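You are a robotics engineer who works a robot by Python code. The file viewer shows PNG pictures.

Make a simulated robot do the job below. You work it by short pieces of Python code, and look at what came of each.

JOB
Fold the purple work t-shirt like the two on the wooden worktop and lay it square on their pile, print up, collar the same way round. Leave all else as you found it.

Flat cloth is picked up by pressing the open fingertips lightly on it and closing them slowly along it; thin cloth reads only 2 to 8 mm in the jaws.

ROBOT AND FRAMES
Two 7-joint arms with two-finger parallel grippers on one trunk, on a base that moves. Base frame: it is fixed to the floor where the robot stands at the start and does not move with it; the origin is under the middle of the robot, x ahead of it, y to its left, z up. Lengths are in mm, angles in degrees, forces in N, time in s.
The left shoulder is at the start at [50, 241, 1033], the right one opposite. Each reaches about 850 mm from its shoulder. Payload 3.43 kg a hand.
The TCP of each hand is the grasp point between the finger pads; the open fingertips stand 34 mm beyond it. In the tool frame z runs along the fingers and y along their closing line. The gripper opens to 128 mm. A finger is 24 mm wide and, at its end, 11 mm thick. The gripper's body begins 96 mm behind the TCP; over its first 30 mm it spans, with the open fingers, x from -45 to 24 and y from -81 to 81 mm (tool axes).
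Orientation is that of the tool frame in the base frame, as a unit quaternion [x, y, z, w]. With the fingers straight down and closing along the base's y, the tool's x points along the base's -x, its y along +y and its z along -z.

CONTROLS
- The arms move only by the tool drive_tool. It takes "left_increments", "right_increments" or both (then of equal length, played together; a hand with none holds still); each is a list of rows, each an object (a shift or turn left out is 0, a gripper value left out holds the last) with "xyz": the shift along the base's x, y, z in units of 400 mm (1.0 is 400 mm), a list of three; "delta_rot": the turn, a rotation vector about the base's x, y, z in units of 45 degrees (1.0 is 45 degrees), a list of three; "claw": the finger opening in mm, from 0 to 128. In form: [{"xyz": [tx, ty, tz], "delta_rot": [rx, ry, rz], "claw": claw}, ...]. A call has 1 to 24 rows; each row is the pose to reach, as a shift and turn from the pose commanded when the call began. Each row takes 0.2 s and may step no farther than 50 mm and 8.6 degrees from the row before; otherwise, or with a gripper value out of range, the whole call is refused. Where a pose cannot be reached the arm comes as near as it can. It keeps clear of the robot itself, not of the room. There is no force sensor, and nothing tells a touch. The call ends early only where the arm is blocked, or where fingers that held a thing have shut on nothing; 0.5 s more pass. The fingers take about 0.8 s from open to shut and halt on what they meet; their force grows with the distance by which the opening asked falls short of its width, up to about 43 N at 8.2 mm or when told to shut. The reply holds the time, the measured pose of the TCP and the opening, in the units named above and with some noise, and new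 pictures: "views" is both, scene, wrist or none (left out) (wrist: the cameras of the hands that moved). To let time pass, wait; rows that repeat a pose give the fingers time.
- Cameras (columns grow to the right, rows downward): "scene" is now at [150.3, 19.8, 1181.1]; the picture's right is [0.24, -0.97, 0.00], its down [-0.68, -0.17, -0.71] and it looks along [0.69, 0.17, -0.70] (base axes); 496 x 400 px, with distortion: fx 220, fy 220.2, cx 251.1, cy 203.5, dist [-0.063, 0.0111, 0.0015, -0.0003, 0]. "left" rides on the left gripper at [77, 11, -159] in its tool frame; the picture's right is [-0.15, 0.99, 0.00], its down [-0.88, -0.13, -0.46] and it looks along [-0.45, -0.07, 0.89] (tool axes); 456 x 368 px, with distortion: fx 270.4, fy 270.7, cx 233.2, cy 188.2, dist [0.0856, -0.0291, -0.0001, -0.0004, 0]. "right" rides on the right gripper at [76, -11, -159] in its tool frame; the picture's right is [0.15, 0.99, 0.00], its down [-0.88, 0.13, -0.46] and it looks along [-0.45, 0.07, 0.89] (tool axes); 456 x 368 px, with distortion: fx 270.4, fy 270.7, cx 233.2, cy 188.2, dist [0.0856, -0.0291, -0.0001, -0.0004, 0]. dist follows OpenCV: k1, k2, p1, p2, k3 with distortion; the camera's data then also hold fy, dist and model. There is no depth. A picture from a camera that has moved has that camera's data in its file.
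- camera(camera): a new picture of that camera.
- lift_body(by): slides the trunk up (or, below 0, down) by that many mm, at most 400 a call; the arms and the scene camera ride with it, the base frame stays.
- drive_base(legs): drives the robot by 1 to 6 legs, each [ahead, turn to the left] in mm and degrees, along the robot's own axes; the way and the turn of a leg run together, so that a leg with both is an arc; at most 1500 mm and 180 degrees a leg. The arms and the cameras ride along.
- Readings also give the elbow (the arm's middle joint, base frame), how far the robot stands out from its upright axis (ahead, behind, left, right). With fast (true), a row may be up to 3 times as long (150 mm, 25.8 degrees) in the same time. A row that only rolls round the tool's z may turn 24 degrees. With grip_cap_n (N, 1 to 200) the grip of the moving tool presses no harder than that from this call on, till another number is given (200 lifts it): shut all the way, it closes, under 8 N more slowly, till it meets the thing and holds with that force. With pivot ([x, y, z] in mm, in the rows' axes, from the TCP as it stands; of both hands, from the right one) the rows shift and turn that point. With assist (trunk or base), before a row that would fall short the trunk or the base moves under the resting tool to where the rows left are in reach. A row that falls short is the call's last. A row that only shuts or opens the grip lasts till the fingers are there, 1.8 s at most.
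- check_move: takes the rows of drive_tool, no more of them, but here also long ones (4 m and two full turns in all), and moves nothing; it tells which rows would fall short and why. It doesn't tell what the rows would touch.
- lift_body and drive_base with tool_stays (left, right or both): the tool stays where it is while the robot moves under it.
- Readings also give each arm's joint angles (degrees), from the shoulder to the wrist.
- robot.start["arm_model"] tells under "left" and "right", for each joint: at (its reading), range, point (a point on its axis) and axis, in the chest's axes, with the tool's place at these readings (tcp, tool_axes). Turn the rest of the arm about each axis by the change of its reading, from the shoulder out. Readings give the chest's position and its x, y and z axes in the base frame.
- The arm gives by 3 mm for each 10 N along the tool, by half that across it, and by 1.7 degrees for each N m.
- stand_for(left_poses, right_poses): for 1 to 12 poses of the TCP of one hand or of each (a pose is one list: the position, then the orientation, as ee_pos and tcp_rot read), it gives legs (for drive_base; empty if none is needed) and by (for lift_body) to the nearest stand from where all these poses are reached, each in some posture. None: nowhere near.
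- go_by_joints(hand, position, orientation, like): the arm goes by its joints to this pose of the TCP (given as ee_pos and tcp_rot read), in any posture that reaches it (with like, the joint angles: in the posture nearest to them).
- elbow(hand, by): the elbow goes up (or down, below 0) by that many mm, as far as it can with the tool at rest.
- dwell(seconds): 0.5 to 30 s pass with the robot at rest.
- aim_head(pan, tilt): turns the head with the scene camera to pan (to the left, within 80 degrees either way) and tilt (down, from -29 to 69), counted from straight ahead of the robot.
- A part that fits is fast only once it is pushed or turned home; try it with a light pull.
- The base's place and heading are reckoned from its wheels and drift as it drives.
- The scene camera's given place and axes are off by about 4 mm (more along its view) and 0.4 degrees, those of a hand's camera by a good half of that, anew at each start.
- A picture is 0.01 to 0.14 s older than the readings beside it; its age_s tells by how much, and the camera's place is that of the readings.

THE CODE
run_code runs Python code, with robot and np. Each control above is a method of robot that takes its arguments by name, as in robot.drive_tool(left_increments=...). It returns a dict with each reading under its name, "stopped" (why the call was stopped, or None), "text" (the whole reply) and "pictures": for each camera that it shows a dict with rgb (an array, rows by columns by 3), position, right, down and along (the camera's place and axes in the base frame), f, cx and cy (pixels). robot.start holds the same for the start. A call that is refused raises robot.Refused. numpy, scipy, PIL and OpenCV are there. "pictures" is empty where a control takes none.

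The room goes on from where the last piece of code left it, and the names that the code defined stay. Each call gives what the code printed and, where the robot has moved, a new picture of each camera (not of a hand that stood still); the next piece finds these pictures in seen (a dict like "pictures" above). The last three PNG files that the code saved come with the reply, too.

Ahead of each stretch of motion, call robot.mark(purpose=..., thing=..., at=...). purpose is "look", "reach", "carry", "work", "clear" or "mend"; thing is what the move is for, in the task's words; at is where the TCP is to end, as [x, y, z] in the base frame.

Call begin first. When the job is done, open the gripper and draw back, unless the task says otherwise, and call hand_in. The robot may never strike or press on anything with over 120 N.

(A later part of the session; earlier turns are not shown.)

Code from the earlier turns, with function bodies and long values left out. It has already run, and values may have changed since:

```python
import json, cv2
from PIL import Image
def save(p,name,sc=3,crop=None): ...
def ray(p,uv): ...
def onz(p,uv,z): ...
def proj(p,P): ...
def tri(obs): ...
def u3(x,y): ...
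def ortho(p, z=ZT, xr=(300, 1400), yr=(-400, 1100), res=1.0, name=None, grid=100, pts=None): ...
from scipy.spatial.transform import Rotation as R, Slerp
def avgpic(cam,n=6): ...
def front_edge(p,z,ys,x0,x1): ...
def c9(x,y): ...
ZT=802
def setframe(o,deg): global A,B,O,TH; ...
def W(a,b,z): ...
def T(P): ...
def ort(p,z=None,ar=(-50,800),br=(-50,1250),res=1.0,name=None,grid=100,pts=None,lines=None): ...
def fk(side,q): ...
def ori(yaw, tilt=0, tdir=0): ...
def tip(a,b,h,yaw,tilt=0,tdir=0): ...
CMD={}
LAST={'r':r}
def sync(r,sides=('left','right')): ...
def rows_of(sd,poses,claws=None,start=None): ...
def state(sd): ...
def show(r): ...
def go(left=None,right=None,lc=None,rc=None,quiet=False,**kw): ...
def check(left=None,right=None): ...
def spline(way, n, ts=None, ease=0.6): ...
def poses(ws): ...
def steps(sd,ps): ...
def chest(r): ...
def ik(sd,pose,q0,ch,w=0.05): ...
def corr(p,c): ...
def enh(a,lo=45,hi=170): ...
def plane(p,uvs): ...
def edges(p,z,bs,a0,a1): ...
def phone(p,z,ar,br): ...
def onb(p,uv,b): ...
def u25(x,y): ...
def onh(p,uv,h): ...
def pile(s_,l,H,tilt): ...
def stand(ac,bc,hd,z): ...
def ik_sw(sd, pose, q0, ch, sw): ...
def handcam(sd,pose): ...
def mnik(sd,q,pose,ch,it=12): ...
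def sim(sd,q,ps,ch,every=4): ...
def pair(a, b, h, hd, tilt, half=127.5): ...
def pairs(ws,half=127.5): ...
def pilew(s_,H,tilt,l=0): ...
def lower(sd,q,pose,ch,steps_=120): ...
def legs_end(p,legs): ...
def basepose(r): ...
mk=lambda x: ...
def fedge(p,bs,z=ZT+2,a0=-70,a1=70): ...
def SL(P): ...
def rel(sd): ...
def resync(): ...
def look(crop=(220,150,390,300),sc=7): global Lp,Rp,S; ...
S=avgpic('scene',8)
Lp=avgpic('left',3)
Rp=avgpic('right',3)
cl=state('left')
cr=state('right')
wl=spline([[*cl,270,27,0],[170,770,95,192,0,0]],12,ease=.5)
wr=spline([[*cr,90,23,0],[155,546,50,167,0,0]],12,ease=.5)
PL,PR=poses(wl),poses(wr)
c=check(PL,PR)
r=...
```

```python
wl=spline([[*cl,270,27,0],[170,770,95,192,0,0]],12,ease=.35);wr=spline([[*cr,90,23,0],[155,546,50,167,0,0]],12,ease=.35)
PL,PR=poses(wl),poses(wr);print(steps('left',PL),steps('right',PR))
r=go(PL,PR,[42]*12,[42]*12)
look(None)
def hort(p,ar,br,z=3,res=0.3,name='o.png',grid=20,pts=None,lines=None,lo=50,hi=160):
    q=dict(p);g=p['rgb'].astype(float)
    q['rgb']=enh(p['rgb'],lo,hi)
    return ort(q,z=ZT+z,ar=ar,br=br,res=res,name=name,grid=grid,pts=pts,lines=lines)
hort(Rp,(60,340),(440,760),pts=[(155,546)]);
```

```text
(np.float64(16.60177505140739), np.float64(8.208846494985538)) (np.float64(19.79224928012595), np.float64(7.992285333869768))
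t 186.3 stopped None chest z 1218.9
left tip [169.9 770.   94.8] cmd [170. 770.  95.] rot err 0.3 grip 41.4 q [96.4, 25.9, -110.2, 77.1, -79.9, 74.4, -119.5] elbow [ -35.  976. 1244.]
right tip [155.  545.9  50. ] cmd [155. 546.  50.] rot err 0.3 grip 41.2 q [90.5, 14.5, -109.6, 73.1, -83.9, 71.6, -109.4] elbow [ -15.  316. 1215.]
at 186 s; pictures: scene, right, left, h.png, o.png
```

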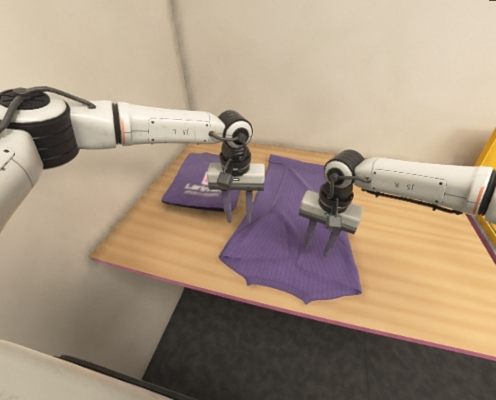

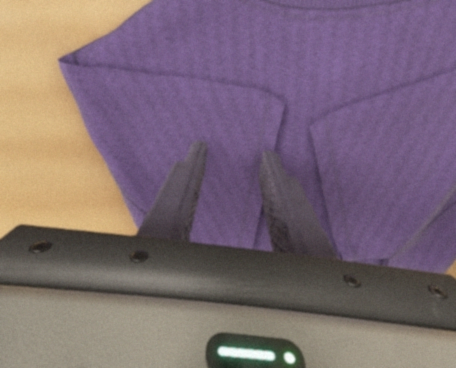

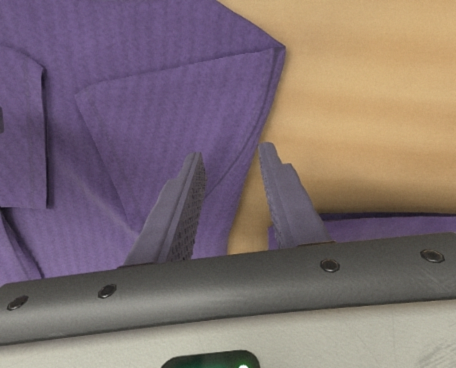

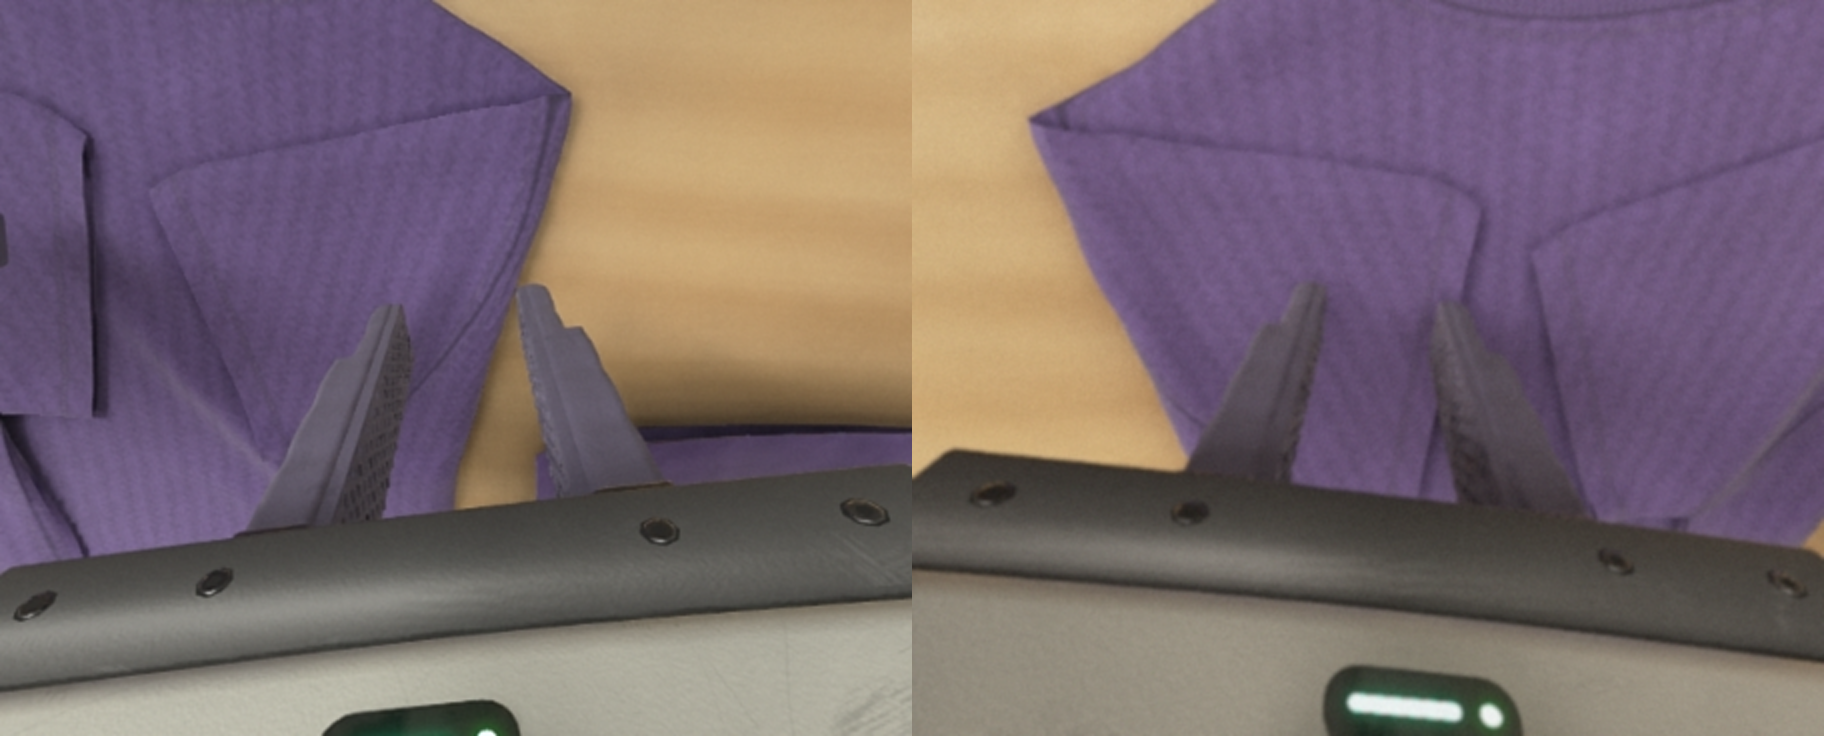

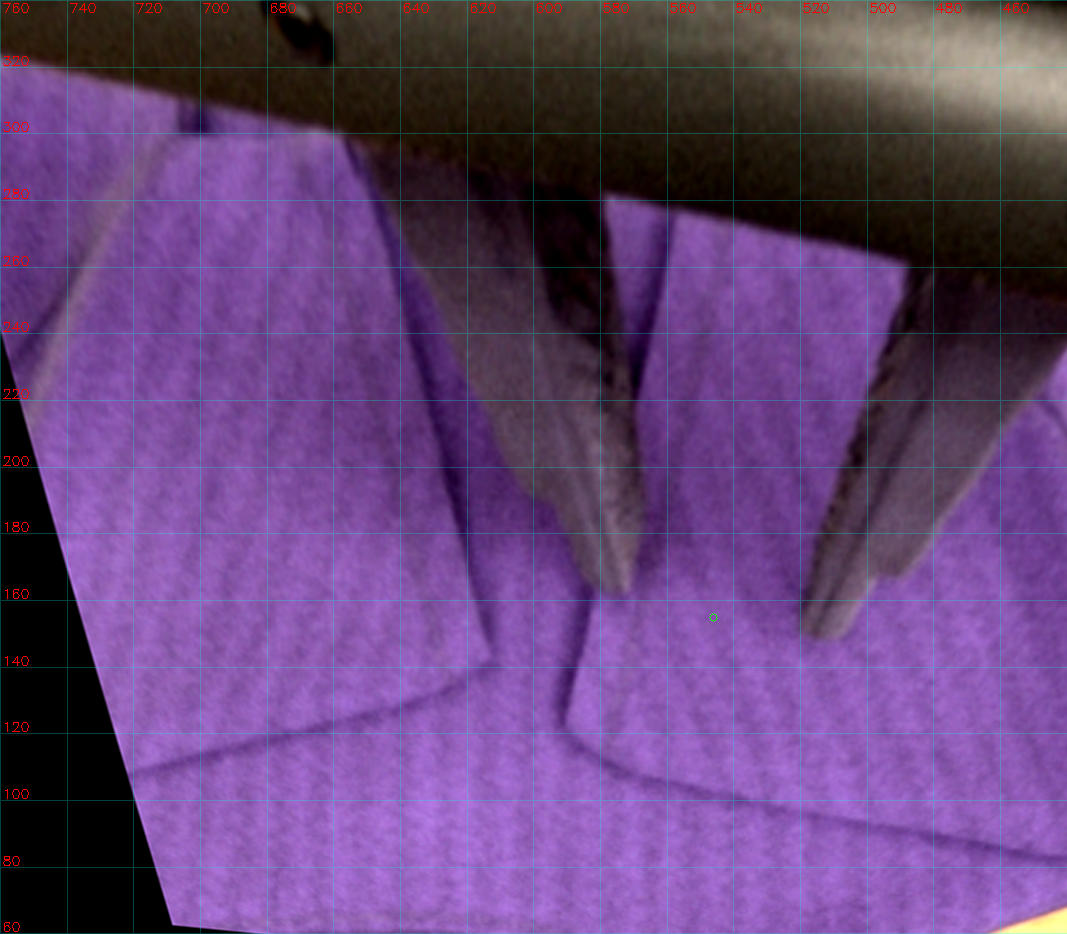

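```python
PR=poses([[153,546,34,167,0,0],[151,546,16,167,0,0],[150,546,5,167,0,0],[150,546,-0.3,167,0,0]])
r=go(None,PR,None,[42]*4)
def meas(sd,r=None):
    r=r or LAST['r'];p=np.array(r[sd+'_ee_pos']);o=R.from_quat(r[sd+'_tcp_rot'])
    return (T(p+34*o.apply([0,0,1]))[0]-[0,0,ZT])
print(meas('right'))
```

```text
t 187.6 stopped None chest z 1218.8
left tip [170.  770.1  95.4] cmd [170. 770.  95.] rot err 0.3 grip 41.4 q [97.6, 25.5, -112.1, 77.1, -78.5, 73.3, -119.6] elbow [ -36.  975. 1249.]
right tip [150.3 546.    2.6] cmd [150.  546.   -0.3] rot err 0.2 grip 41.2 q [86.2, 13.0, -112.5, 70.7, -85.8, 66.8, -109.3] elbow [ -15.  324. 1191.]
[150.33836429 546.04026782   2.60027226]
at 188 s; pictures: scene, right
```

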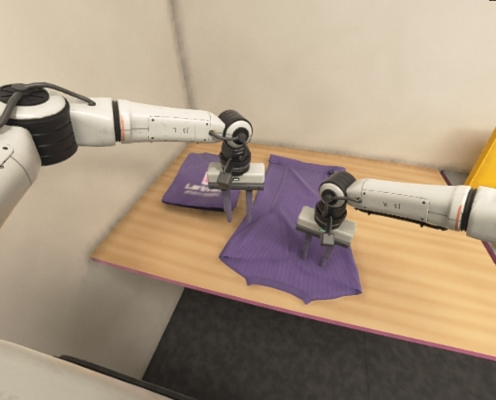

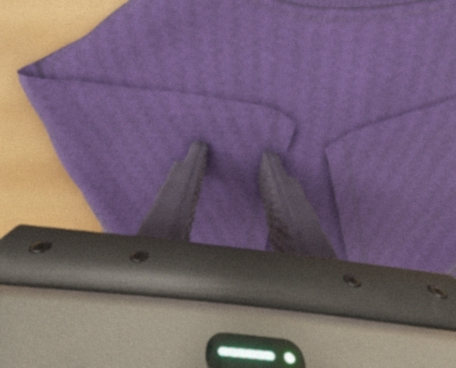

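```python
cl_=[38,34,30,26,22,18,14,8,0,0]
r=go(None,[CMD['right']]*len(cl_),None,cl_)
r=go(None,poses([[150,544,7,167,0,0],[150,538,22,167,0,0]]))
look(None)
```

```text
t 191.8 stopped None chest z 1218.7
left tip [169.6 770.2  95.5] cmd [170. 770.  95.] rot err 0.3 grip 41.4 q [97.6, 25.5, -112.1, 77.1, -78.4, 73.4, -119.6] elbow [ -36.  975. 1249.]
right tip [151.  546.6   3. ] cmd [150.  546.   -0.3] rot err 0.4 grip 6.2 q [86.2, 13.2, -112.3, 70.8, -85.9, 66.6, -109.2] elbow [ -15.  323. 1191.]
t 192.6 stopped None chest z 1218.6
left tip [169.9 770.2  95.3] cmd [170. 770.  95.] rot err 0.3 grip 41.4 q [97.6, 25.5, -112.1, 77.1, -78.4, 73.4, -119.6] elbow [ -36.  975. 1249.]
right tip [150.  538.2  22.6] cmd [150. 538.  22.] rot err 0.3 grip 6.2 q [88.5, 15.4, -111.6, 73.9, -85.2, 68.2, -109.0] elbow [ -17.  311. 1203.]
at 193 s; pictures: scene, right, h.png
```

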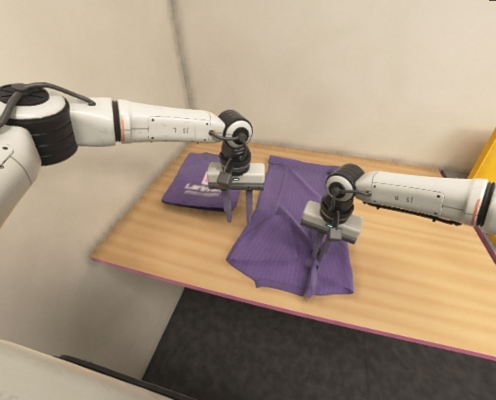

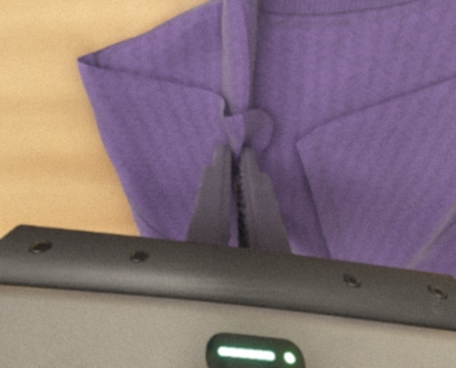

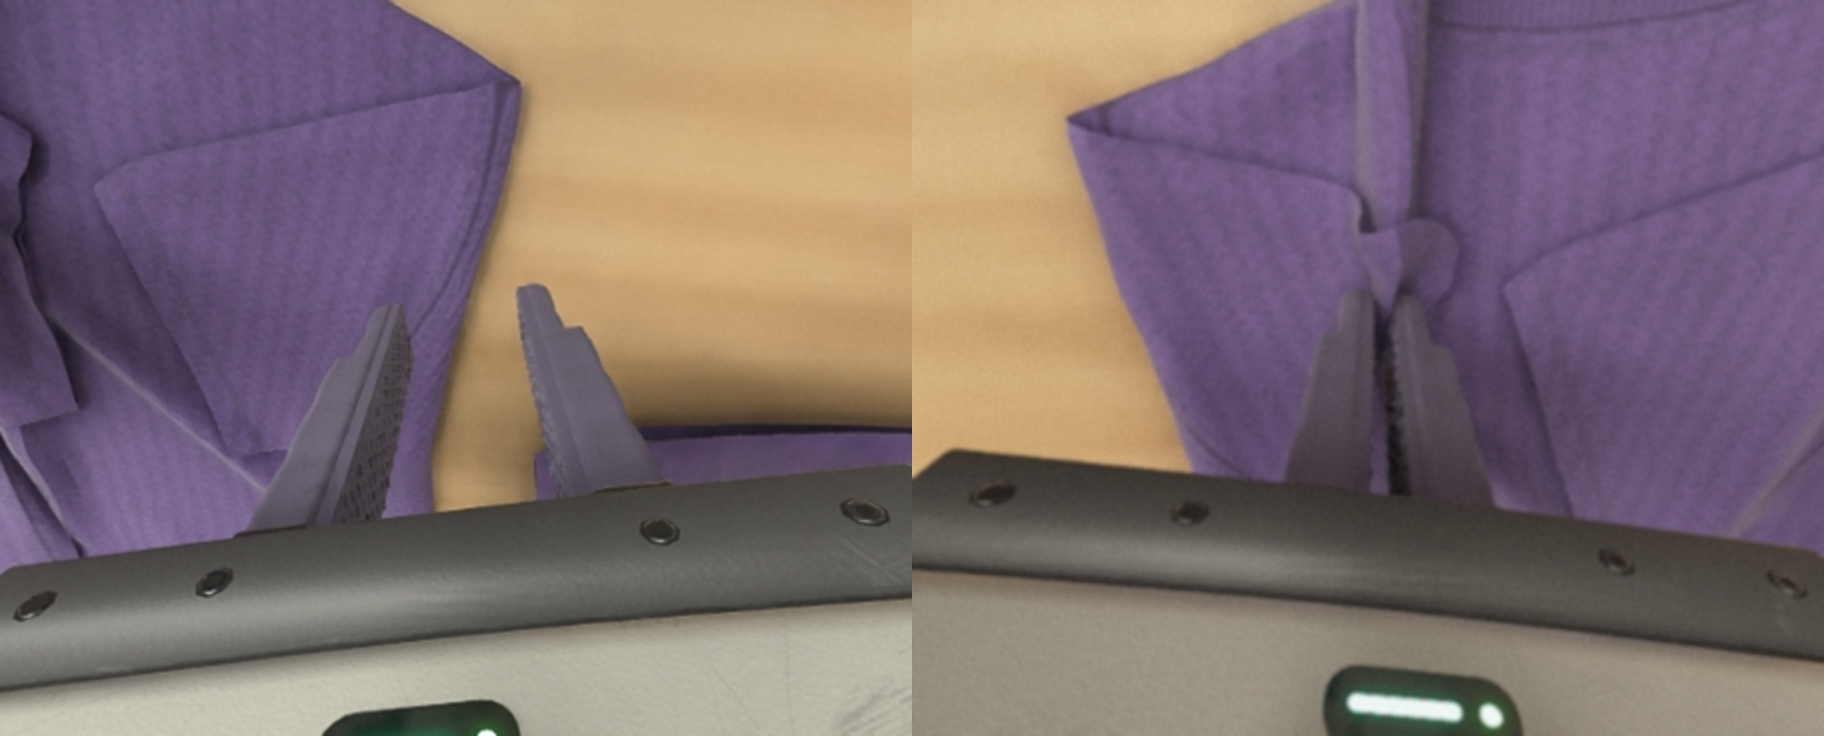

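```python
show(LAST['r'])
a=hort(Lp,(40,340),(520,840),name='o.png',res=0.3)
ort(S,z=ZT+2,ar=(-40,720),br=(350,900),res=0.7,name='o2.png',grid=50);
```

```text
t 192.6 stopped None chest z 1218.6
left tip [169.9 770.2  95.3] cmd [170. 770.  95.] rot err 0.3 grip 41.4 q [97.6, 25.5, -112.1, 77.1, -78.4, 73.4, -119.6] elbow [ -36.  975. 1249.]
right tip [150.  538.2  22.6] cmd [150. 538.  22.] rot err 0.3 grip 6.2 q [88.5, 15.4, -111.6, 73.9, -85.2, 68.2, -109.0] elbow [ -17.  311. 1203.]
at 193 s; pictures: o.png, o2.png
```

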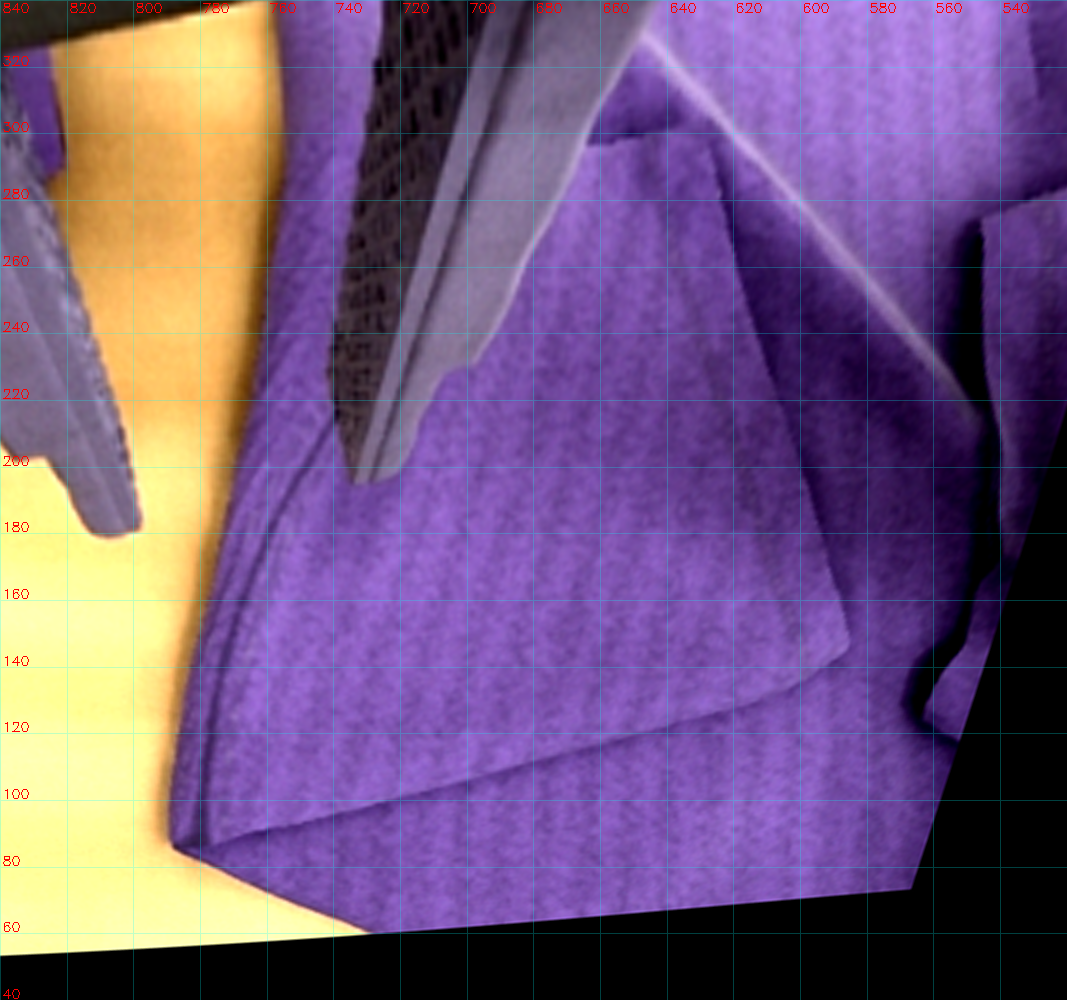

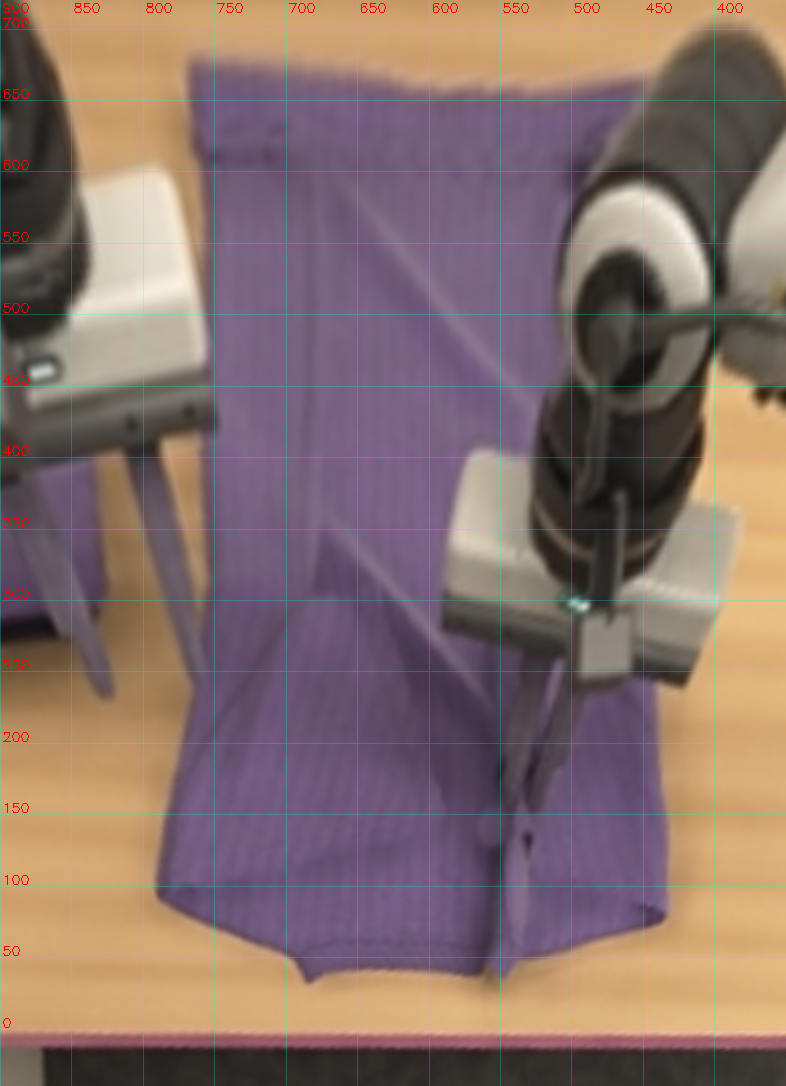

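```python
robot.mark(purpose='mend',thing='right sleeve of the purple t-shirt',at=tip(155,490,52,167)[0].tolist())
PL=poses([[166,764,78,192,0,0],[158,750,48,191,0,0],[152,741,20,190,0,0],[150,738,6,190,0,0],[150,738,-2.2,190,0,0]])
r=go(PL,None,[42]*5,None,quiet=True)
r=go(None,[CMD['right']]*3,None,[0]*3,grip_cap_n=3)
r=go(None,poses([[150+5*u,538-48*u,22+30*u,167,0,0] for u in np.linspace(0,1,7)[1:]]),None,[0]*6)
look(None)
```

```text
t 195.7 stopped None chest z 1218.7
left tip [150.5 737.9   1.9] cmd [150.  738.   -2.2] rot err 0.3 grip 41.4 q [87.9, 20.0, -114.9, 75.1, -85.1, 64.8, -115.5] elbow [ -25.  947. 1200.]
right tip [150.5 537.5  22. ] cmd [150. 538.  22.] rot err 0.3 grip 6.2 q [88.3, 15.3, -111.6, 73.4, -85.1, 68.2, -109.3] elbow [ -17.  311. 1202.]
t 197.3 stopped None chest z 1218.6
left tip [151.  734.    1.9] cmd [150.  738.   -2.2] rot err 0.6 grip 41.4 q [87.8, 20.0, -114.7, 75.2, -85.0, 64.4, -115.6] elbow [ -25.  946. 1199.]
right tip [155.1 493.6  51.8] cmd [155. 490.  52.] rot err 0.9 grip 6.2 q [91.6, 23.2, -110.5, 78.5, -83.9, 70.1, -113.0] elbow [ -27.  271. 1220.]
at 198 s; pictures: scene, right, left, h.png
```

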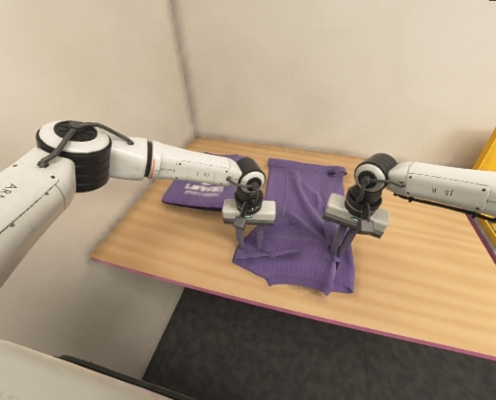

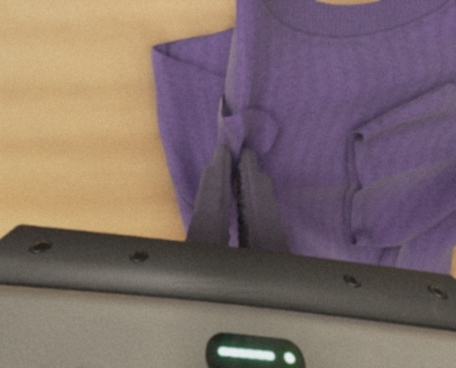

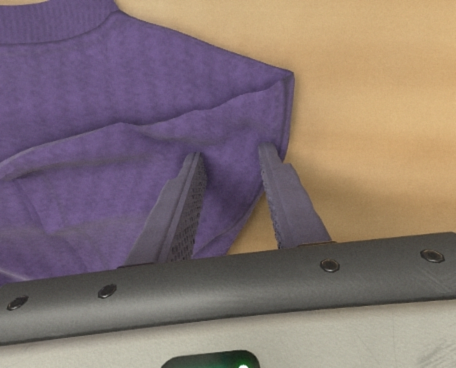

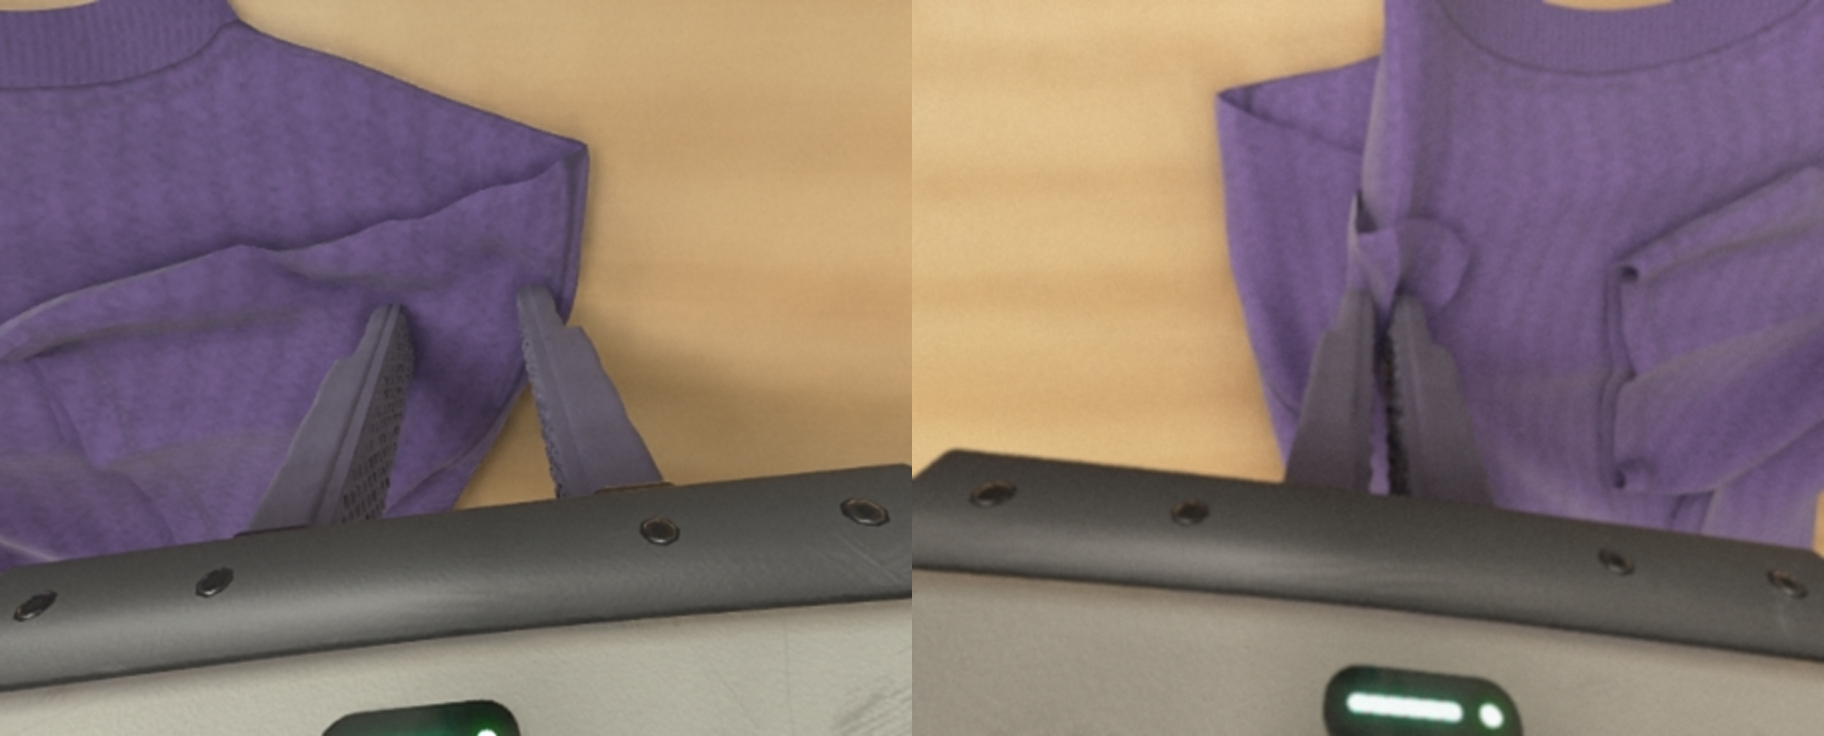

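```python
robot.mark(purpose='mend',thing='pleat in the purple t-shirt',at=tip(150,564,0,167)[0].tolist())
us=[.12,.3,.5,.7,.87,1,1]
hr=[46,37,26,16,8,3,0]
PR=poses([[155-5*u,490+56*u,h,167,0,0] for u,h in zip(us,hr)])
PL=poses([[150,b,-1.2,190,0,0] for b in [738,742,750,760,770,778,780]])
r=go(PL,PR,[42]*7,[0]*7,grip_cap_n=200,quiet=True)
ws=[14,20,26,32,38,44,44]
d=np.array([np.cos(np.radians(77)),np.sin(np.radians(77))])
PR=poses([[150+d[0]*(w-6)/2,546+d[1]*(w-6)/2,0,167,0,0] for w in [8,12,18,24,30,38,44]])
PL=poses([[150,780+(w-6),-1.2,190,0,0] for w in [8,12,18,24,30,38,44]])
r=go(PL,PR,[42]*7,ws)
look((190,140,380,320),6)
```

```text
t 201.2 stopped None chest z 1218.7
left tip [150.6 814.9   1.8] cmd [150.  818.   -1.2] rot err 0.5 grip 41.6 q [88.6, 31.2, -115.4, 79.4, -86.0, 63.6, -122.5] elbow [ -47. 1003. 1203.]
right tip [155.9 563.6   2.6] cmd [154.3 564.5   0. ] rot err 0.5 grip 43.4 q [85.1, 9.8, -111.0, 66.8, -86.3, 68.0, -109.5] elbow [ -13.  341. 1185.]
at 201 s; pictures: scene, right, left, z.png, h.png
```

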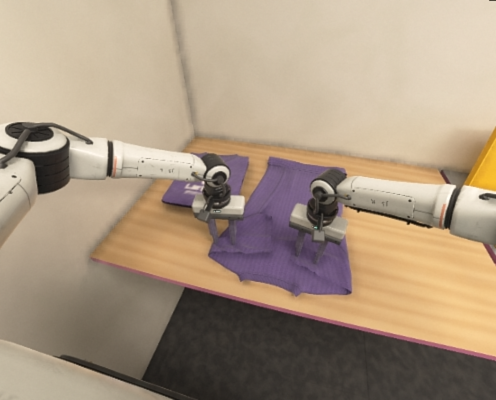

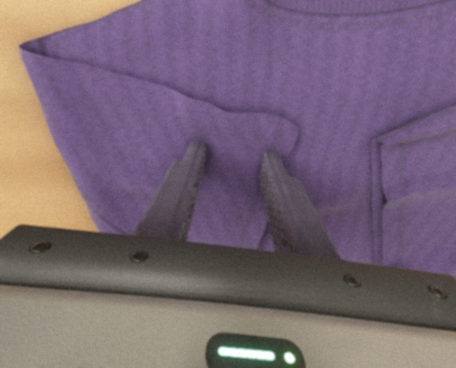

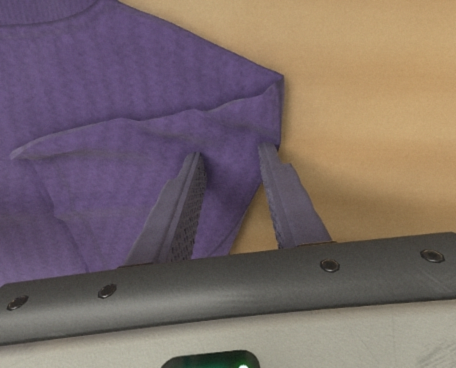

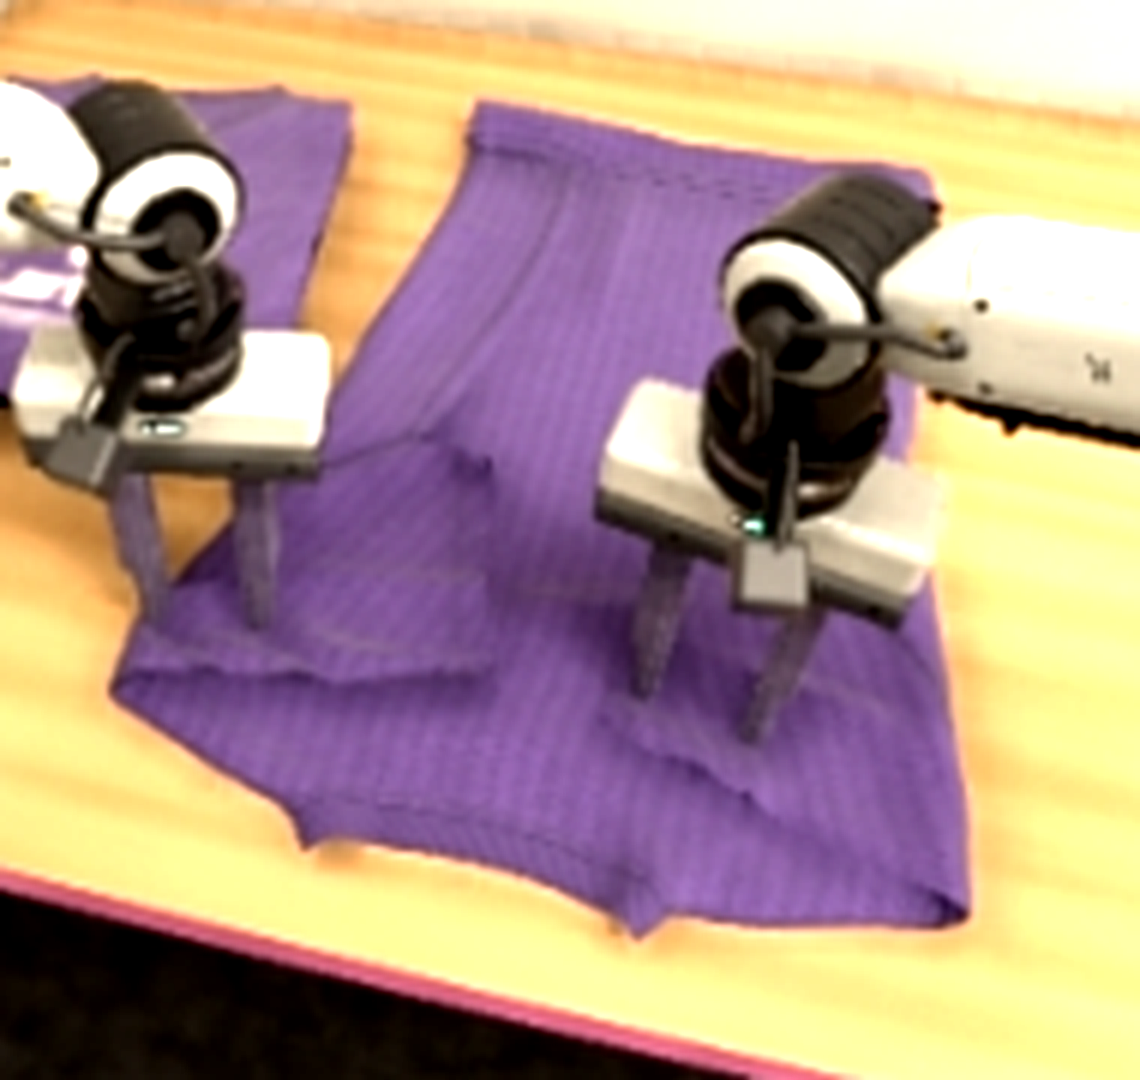

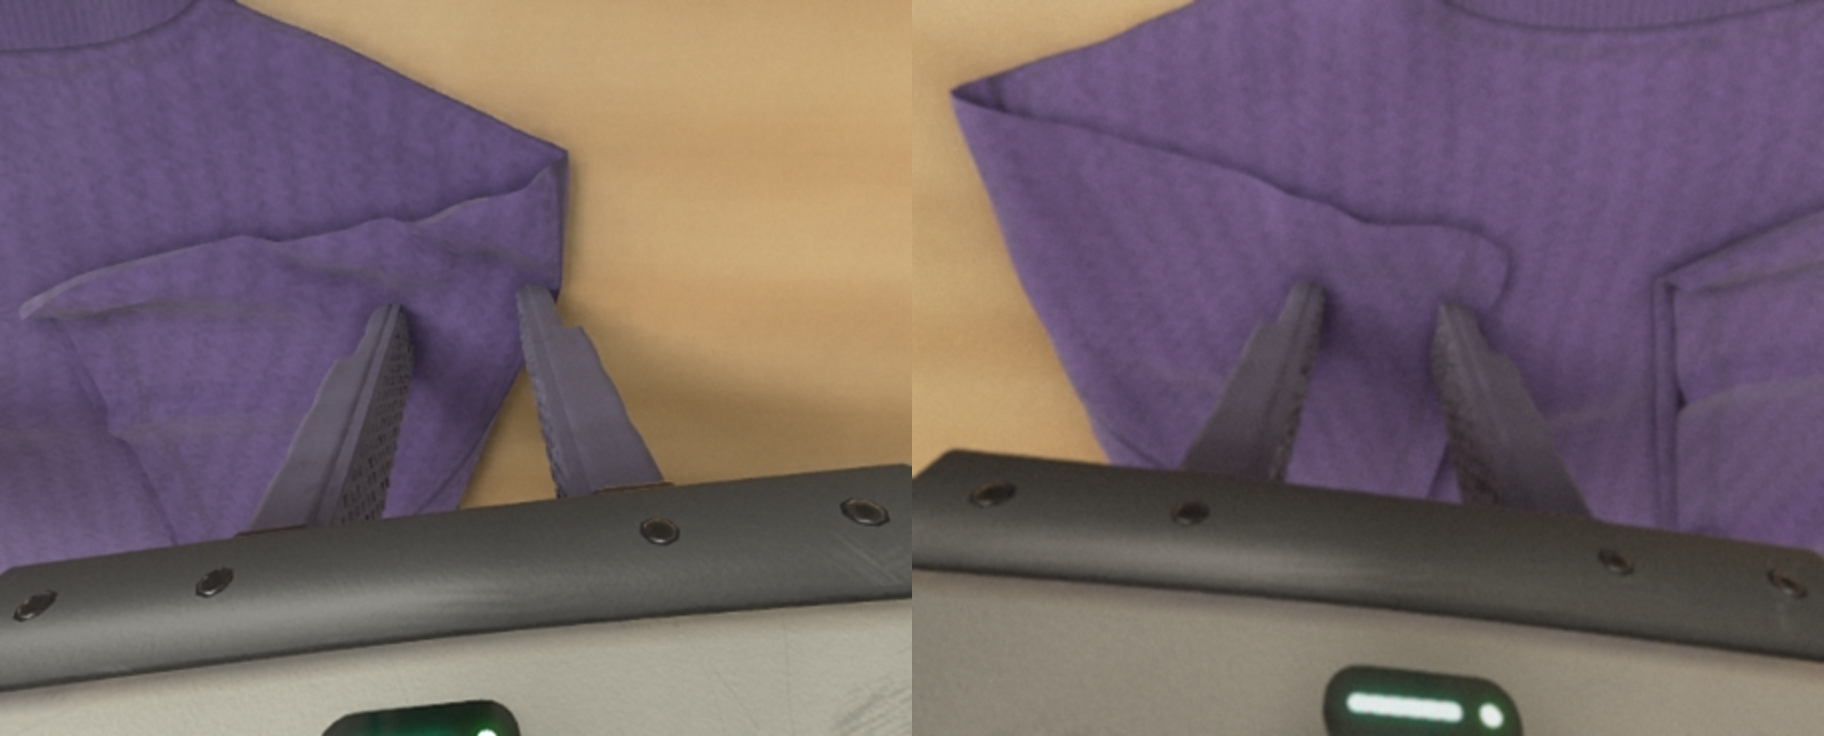

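```python
robot.mark(purpose='mend',thing='right sleeve of the purple t-shirt',at=tip(150,546,1,167)[0].tolist())
ws=[44,40,36,32,28,24,20,16,12,6,0,0]
wa=[44,43,40,36,32,28,24,20,16,10,4,4]
PR=poses([[150+d[0]*(w-6)/2,546+d[1]*(w-6)/2,0.9,167,0,0] for w in wa])
PL=poses([[150,817,-2.4,190,0,0]]*len(ws))
r=go(PL,PR,[42]*len(ws),ws)
look(None)
```

```text
t 204.3 stopped None chest z 1219.3
left tip [150.6 814.6   1.6] cmd [150.  817.   -2.4] rot err 0.5 grip 41.6 q [88.4, 31.1, -115.4, 79.2, -86.0, 63.6, -122.6] elbow [ -47. 1002. 1203.]
right tip [150.4 547.7   3. ] cmd [149.8 545.    0.9] rot err 0.6 grip 7.4 q [86.2, 13.2, -112.4, 70.6, -85.4, 66.2, -109.6] elbow [ -15.  323. 1191.]
at 204 s; pictures: scene, right, h.png
```

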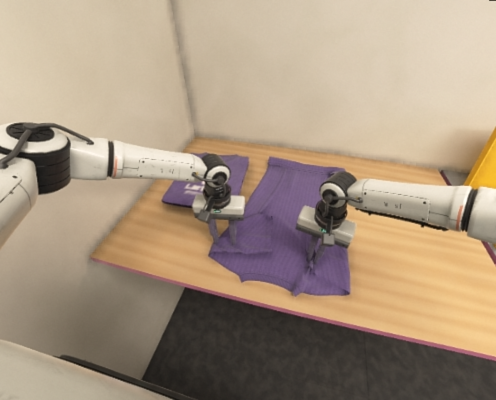

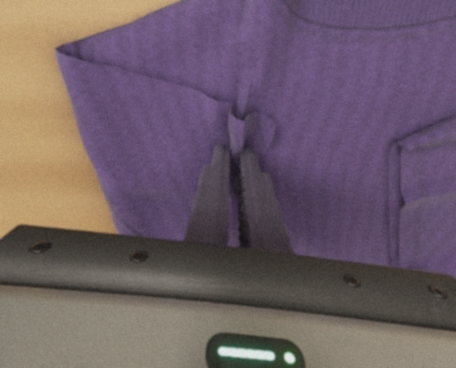

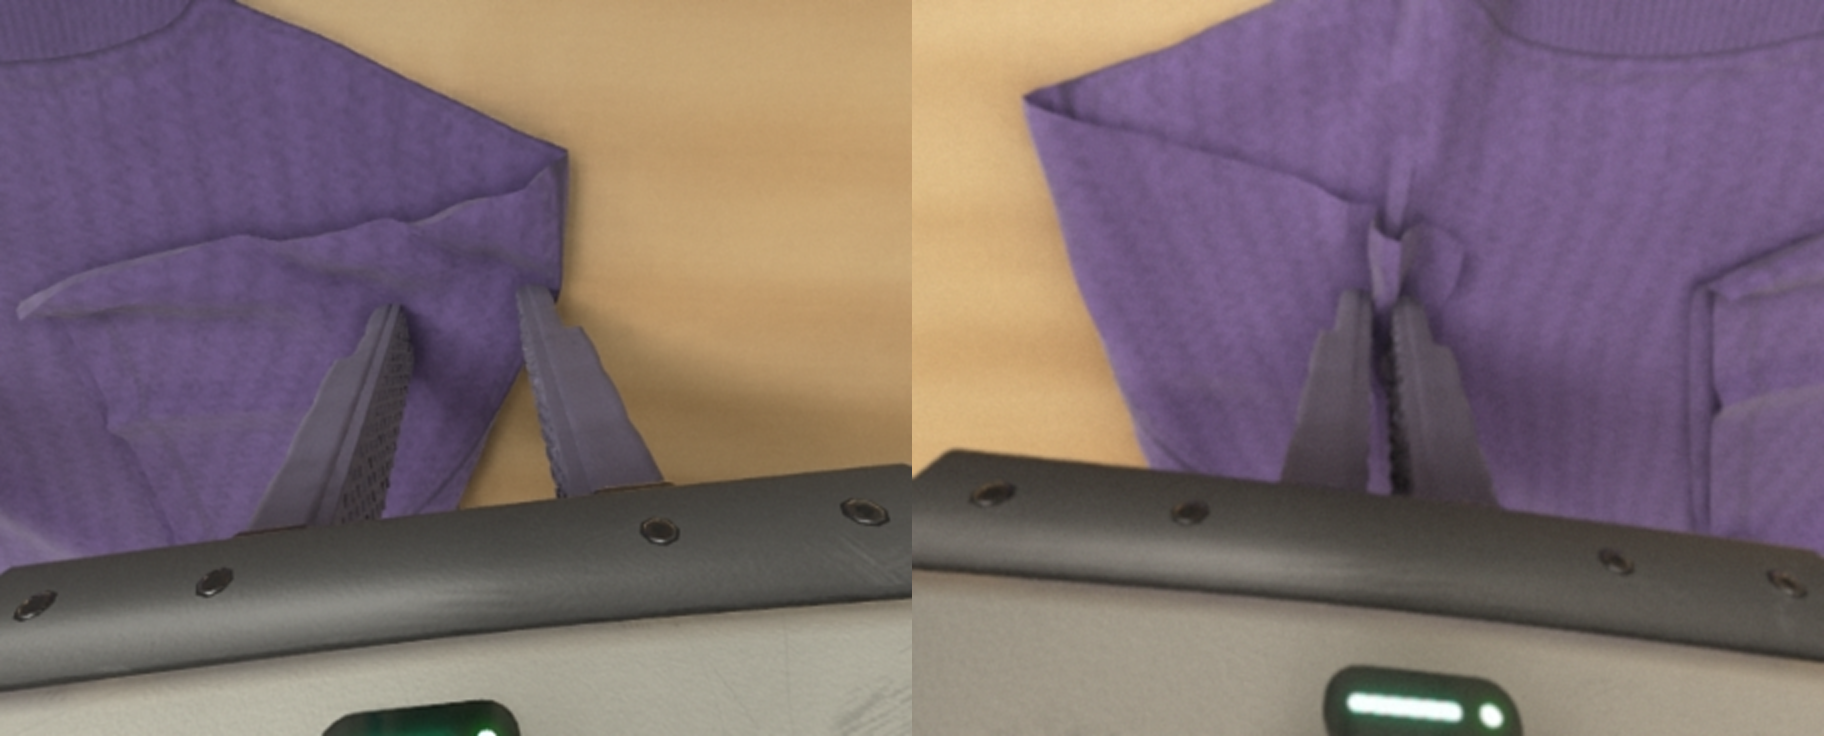

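```python
def rp(w,h,t): return [150+d[0]*(w-6)/2,546+d[1]*(w-6)/2,h,167,t,77]
PR=poses([rp(6,1.8,4),rp(6,2.6,8),rp(10,2.9,9),rp(15,3.0,9),rp(15,3.0,9),rp(15,3.0,9),rp(15,3.0,9)])
PL=poses([[150,b,-1.8,190,0,0] for b in [817,817,817,819,823,826,826]])
r=go(PL,PR,[42]*7,[0,0,15,15,15,15,15])
look(None)
```

```text
t 205.8 stopped None chest z 1219.3
left tip [151.  823.3   1.6] cmd [150.  826.   -1.8] rot err 0.5 grip 41.6 q [88.5, 32.3, -115.4, 79.4, -86.0, 63.5, -123.5] elbow [ -50. 1008. 1203.]
right tip [151.9 551.4   5. ] cmd [151.  550.4   3. ] rot err 0.1 grip 15.2 q [85.0, 20.0, -110.1, 76.5, -86.0, 59.2, -111.2] elbow [ -24.  287. 1187.]
at 207 s; pictures: scene, right, left, h.png
```

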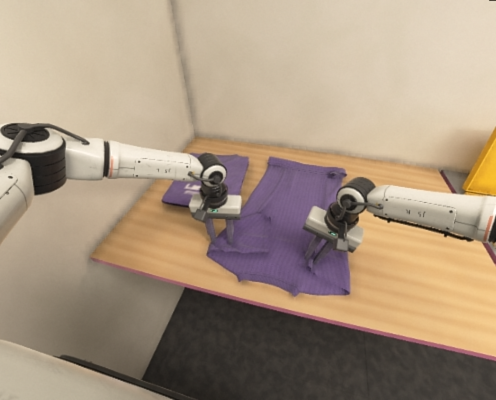

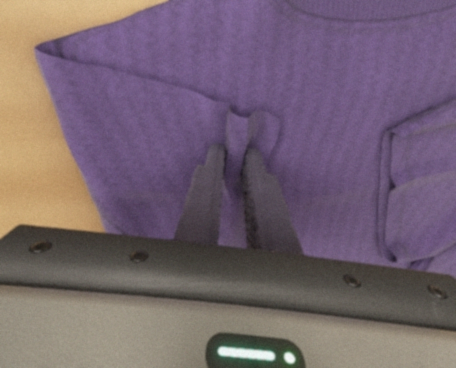

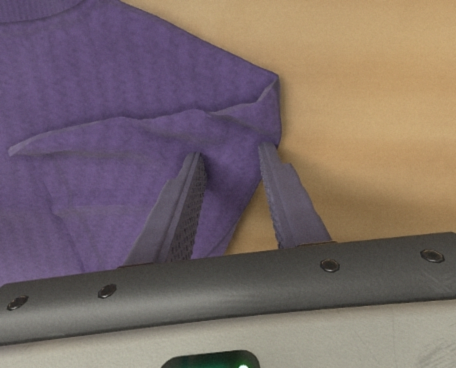

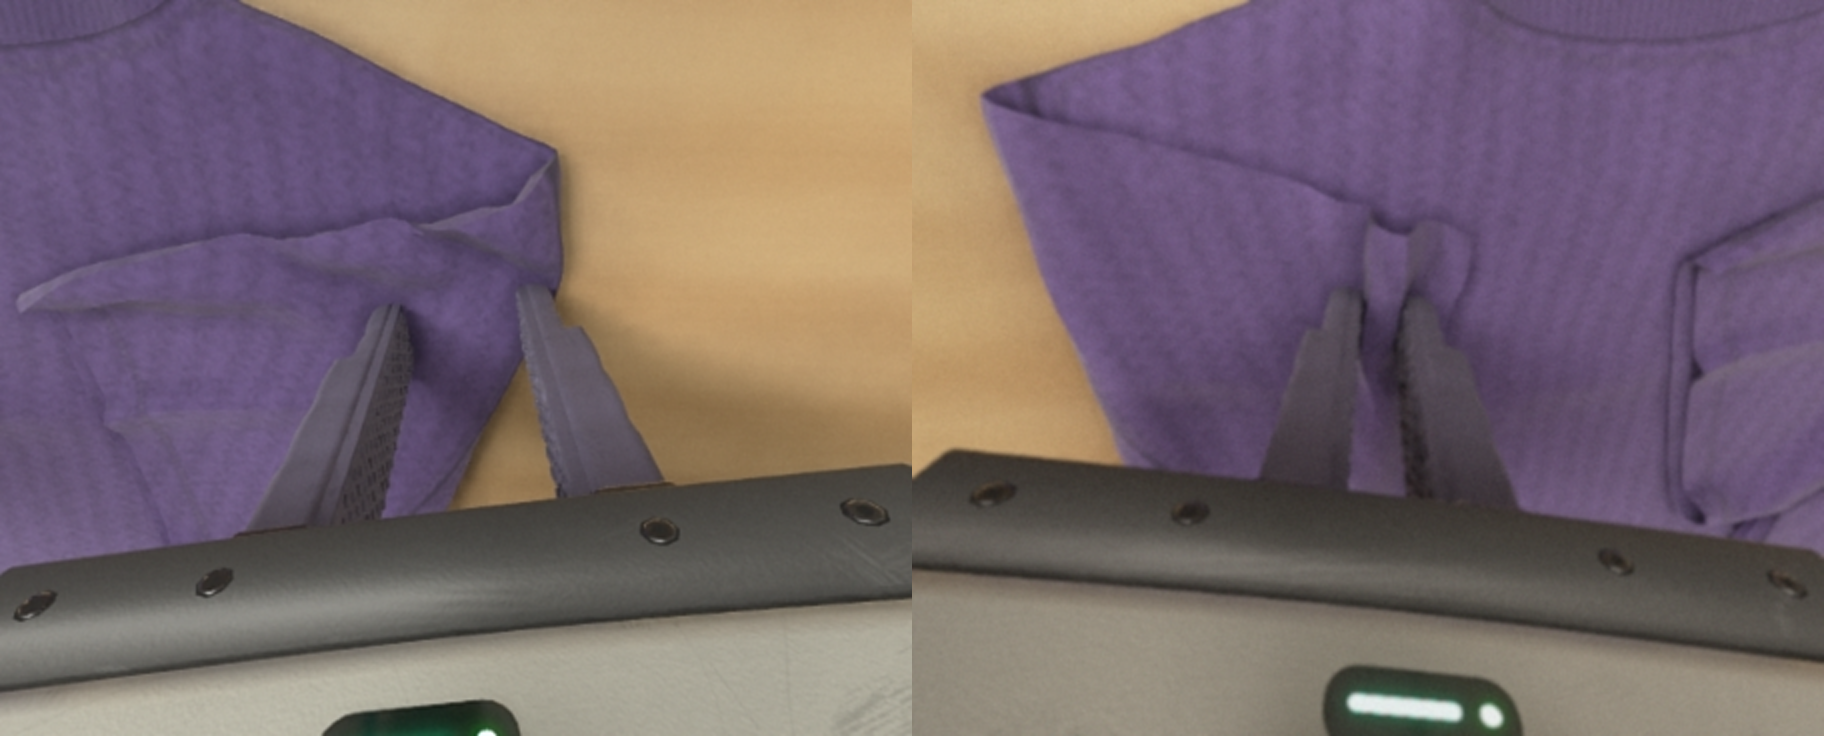

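```python
PR=poses([rp(14,5.2,9),rp(11,5.8,9),rp(8,5.8,9),rp(8,5.8,9),rp(8,5.8,9)])
r=go(None,PR,None,[10,0,0,0,0])
r=go(None,poses([[150,544,14,167,9,77],[150,535,32,167,9,77]]))
look(None)
```

```text
t 210.3 stopped None chest z 1219.3
left tip [151.1 823.5   1.6] cmd [150.  826.   -1.8] rot err 0.5 grip 41.6 q [88.5, 32.3, -115.4, 79.5, -86.0, 63.5, -123.5] elbow [ -50. 1008. 1203.]
right tip [151.3 546.8   6.3] cmd [150.2 547.    5.8] rot err 0.3 grip 4.2 q [85.3, 21.0, -110.1, 77.5, -86.2, 59.1, -111.2] elbow [ -25.  282. 1188.]
t 211.2 stopped None chest z 1219.3
left tip [151.1 823.7   1.5] cmd [150.  826.   -1.8] rot err 0.5 grip 41.6 q [88.5, 32.3, -115.4, 79.4, -86.0, 63.5, -123.5] elbow [ -50. 1008. 1204.]
right tip [150.9 534.2  32.3] cmd [150. 535.  32.] rot err 0.3 grip 4.2 q [88.0, 24.0, -109.2, 80.9, -85.1, 61.3, -111.4] elbow [ -30.  266. 1203.]
at 211 s; pictures: scene, right, h.png
```

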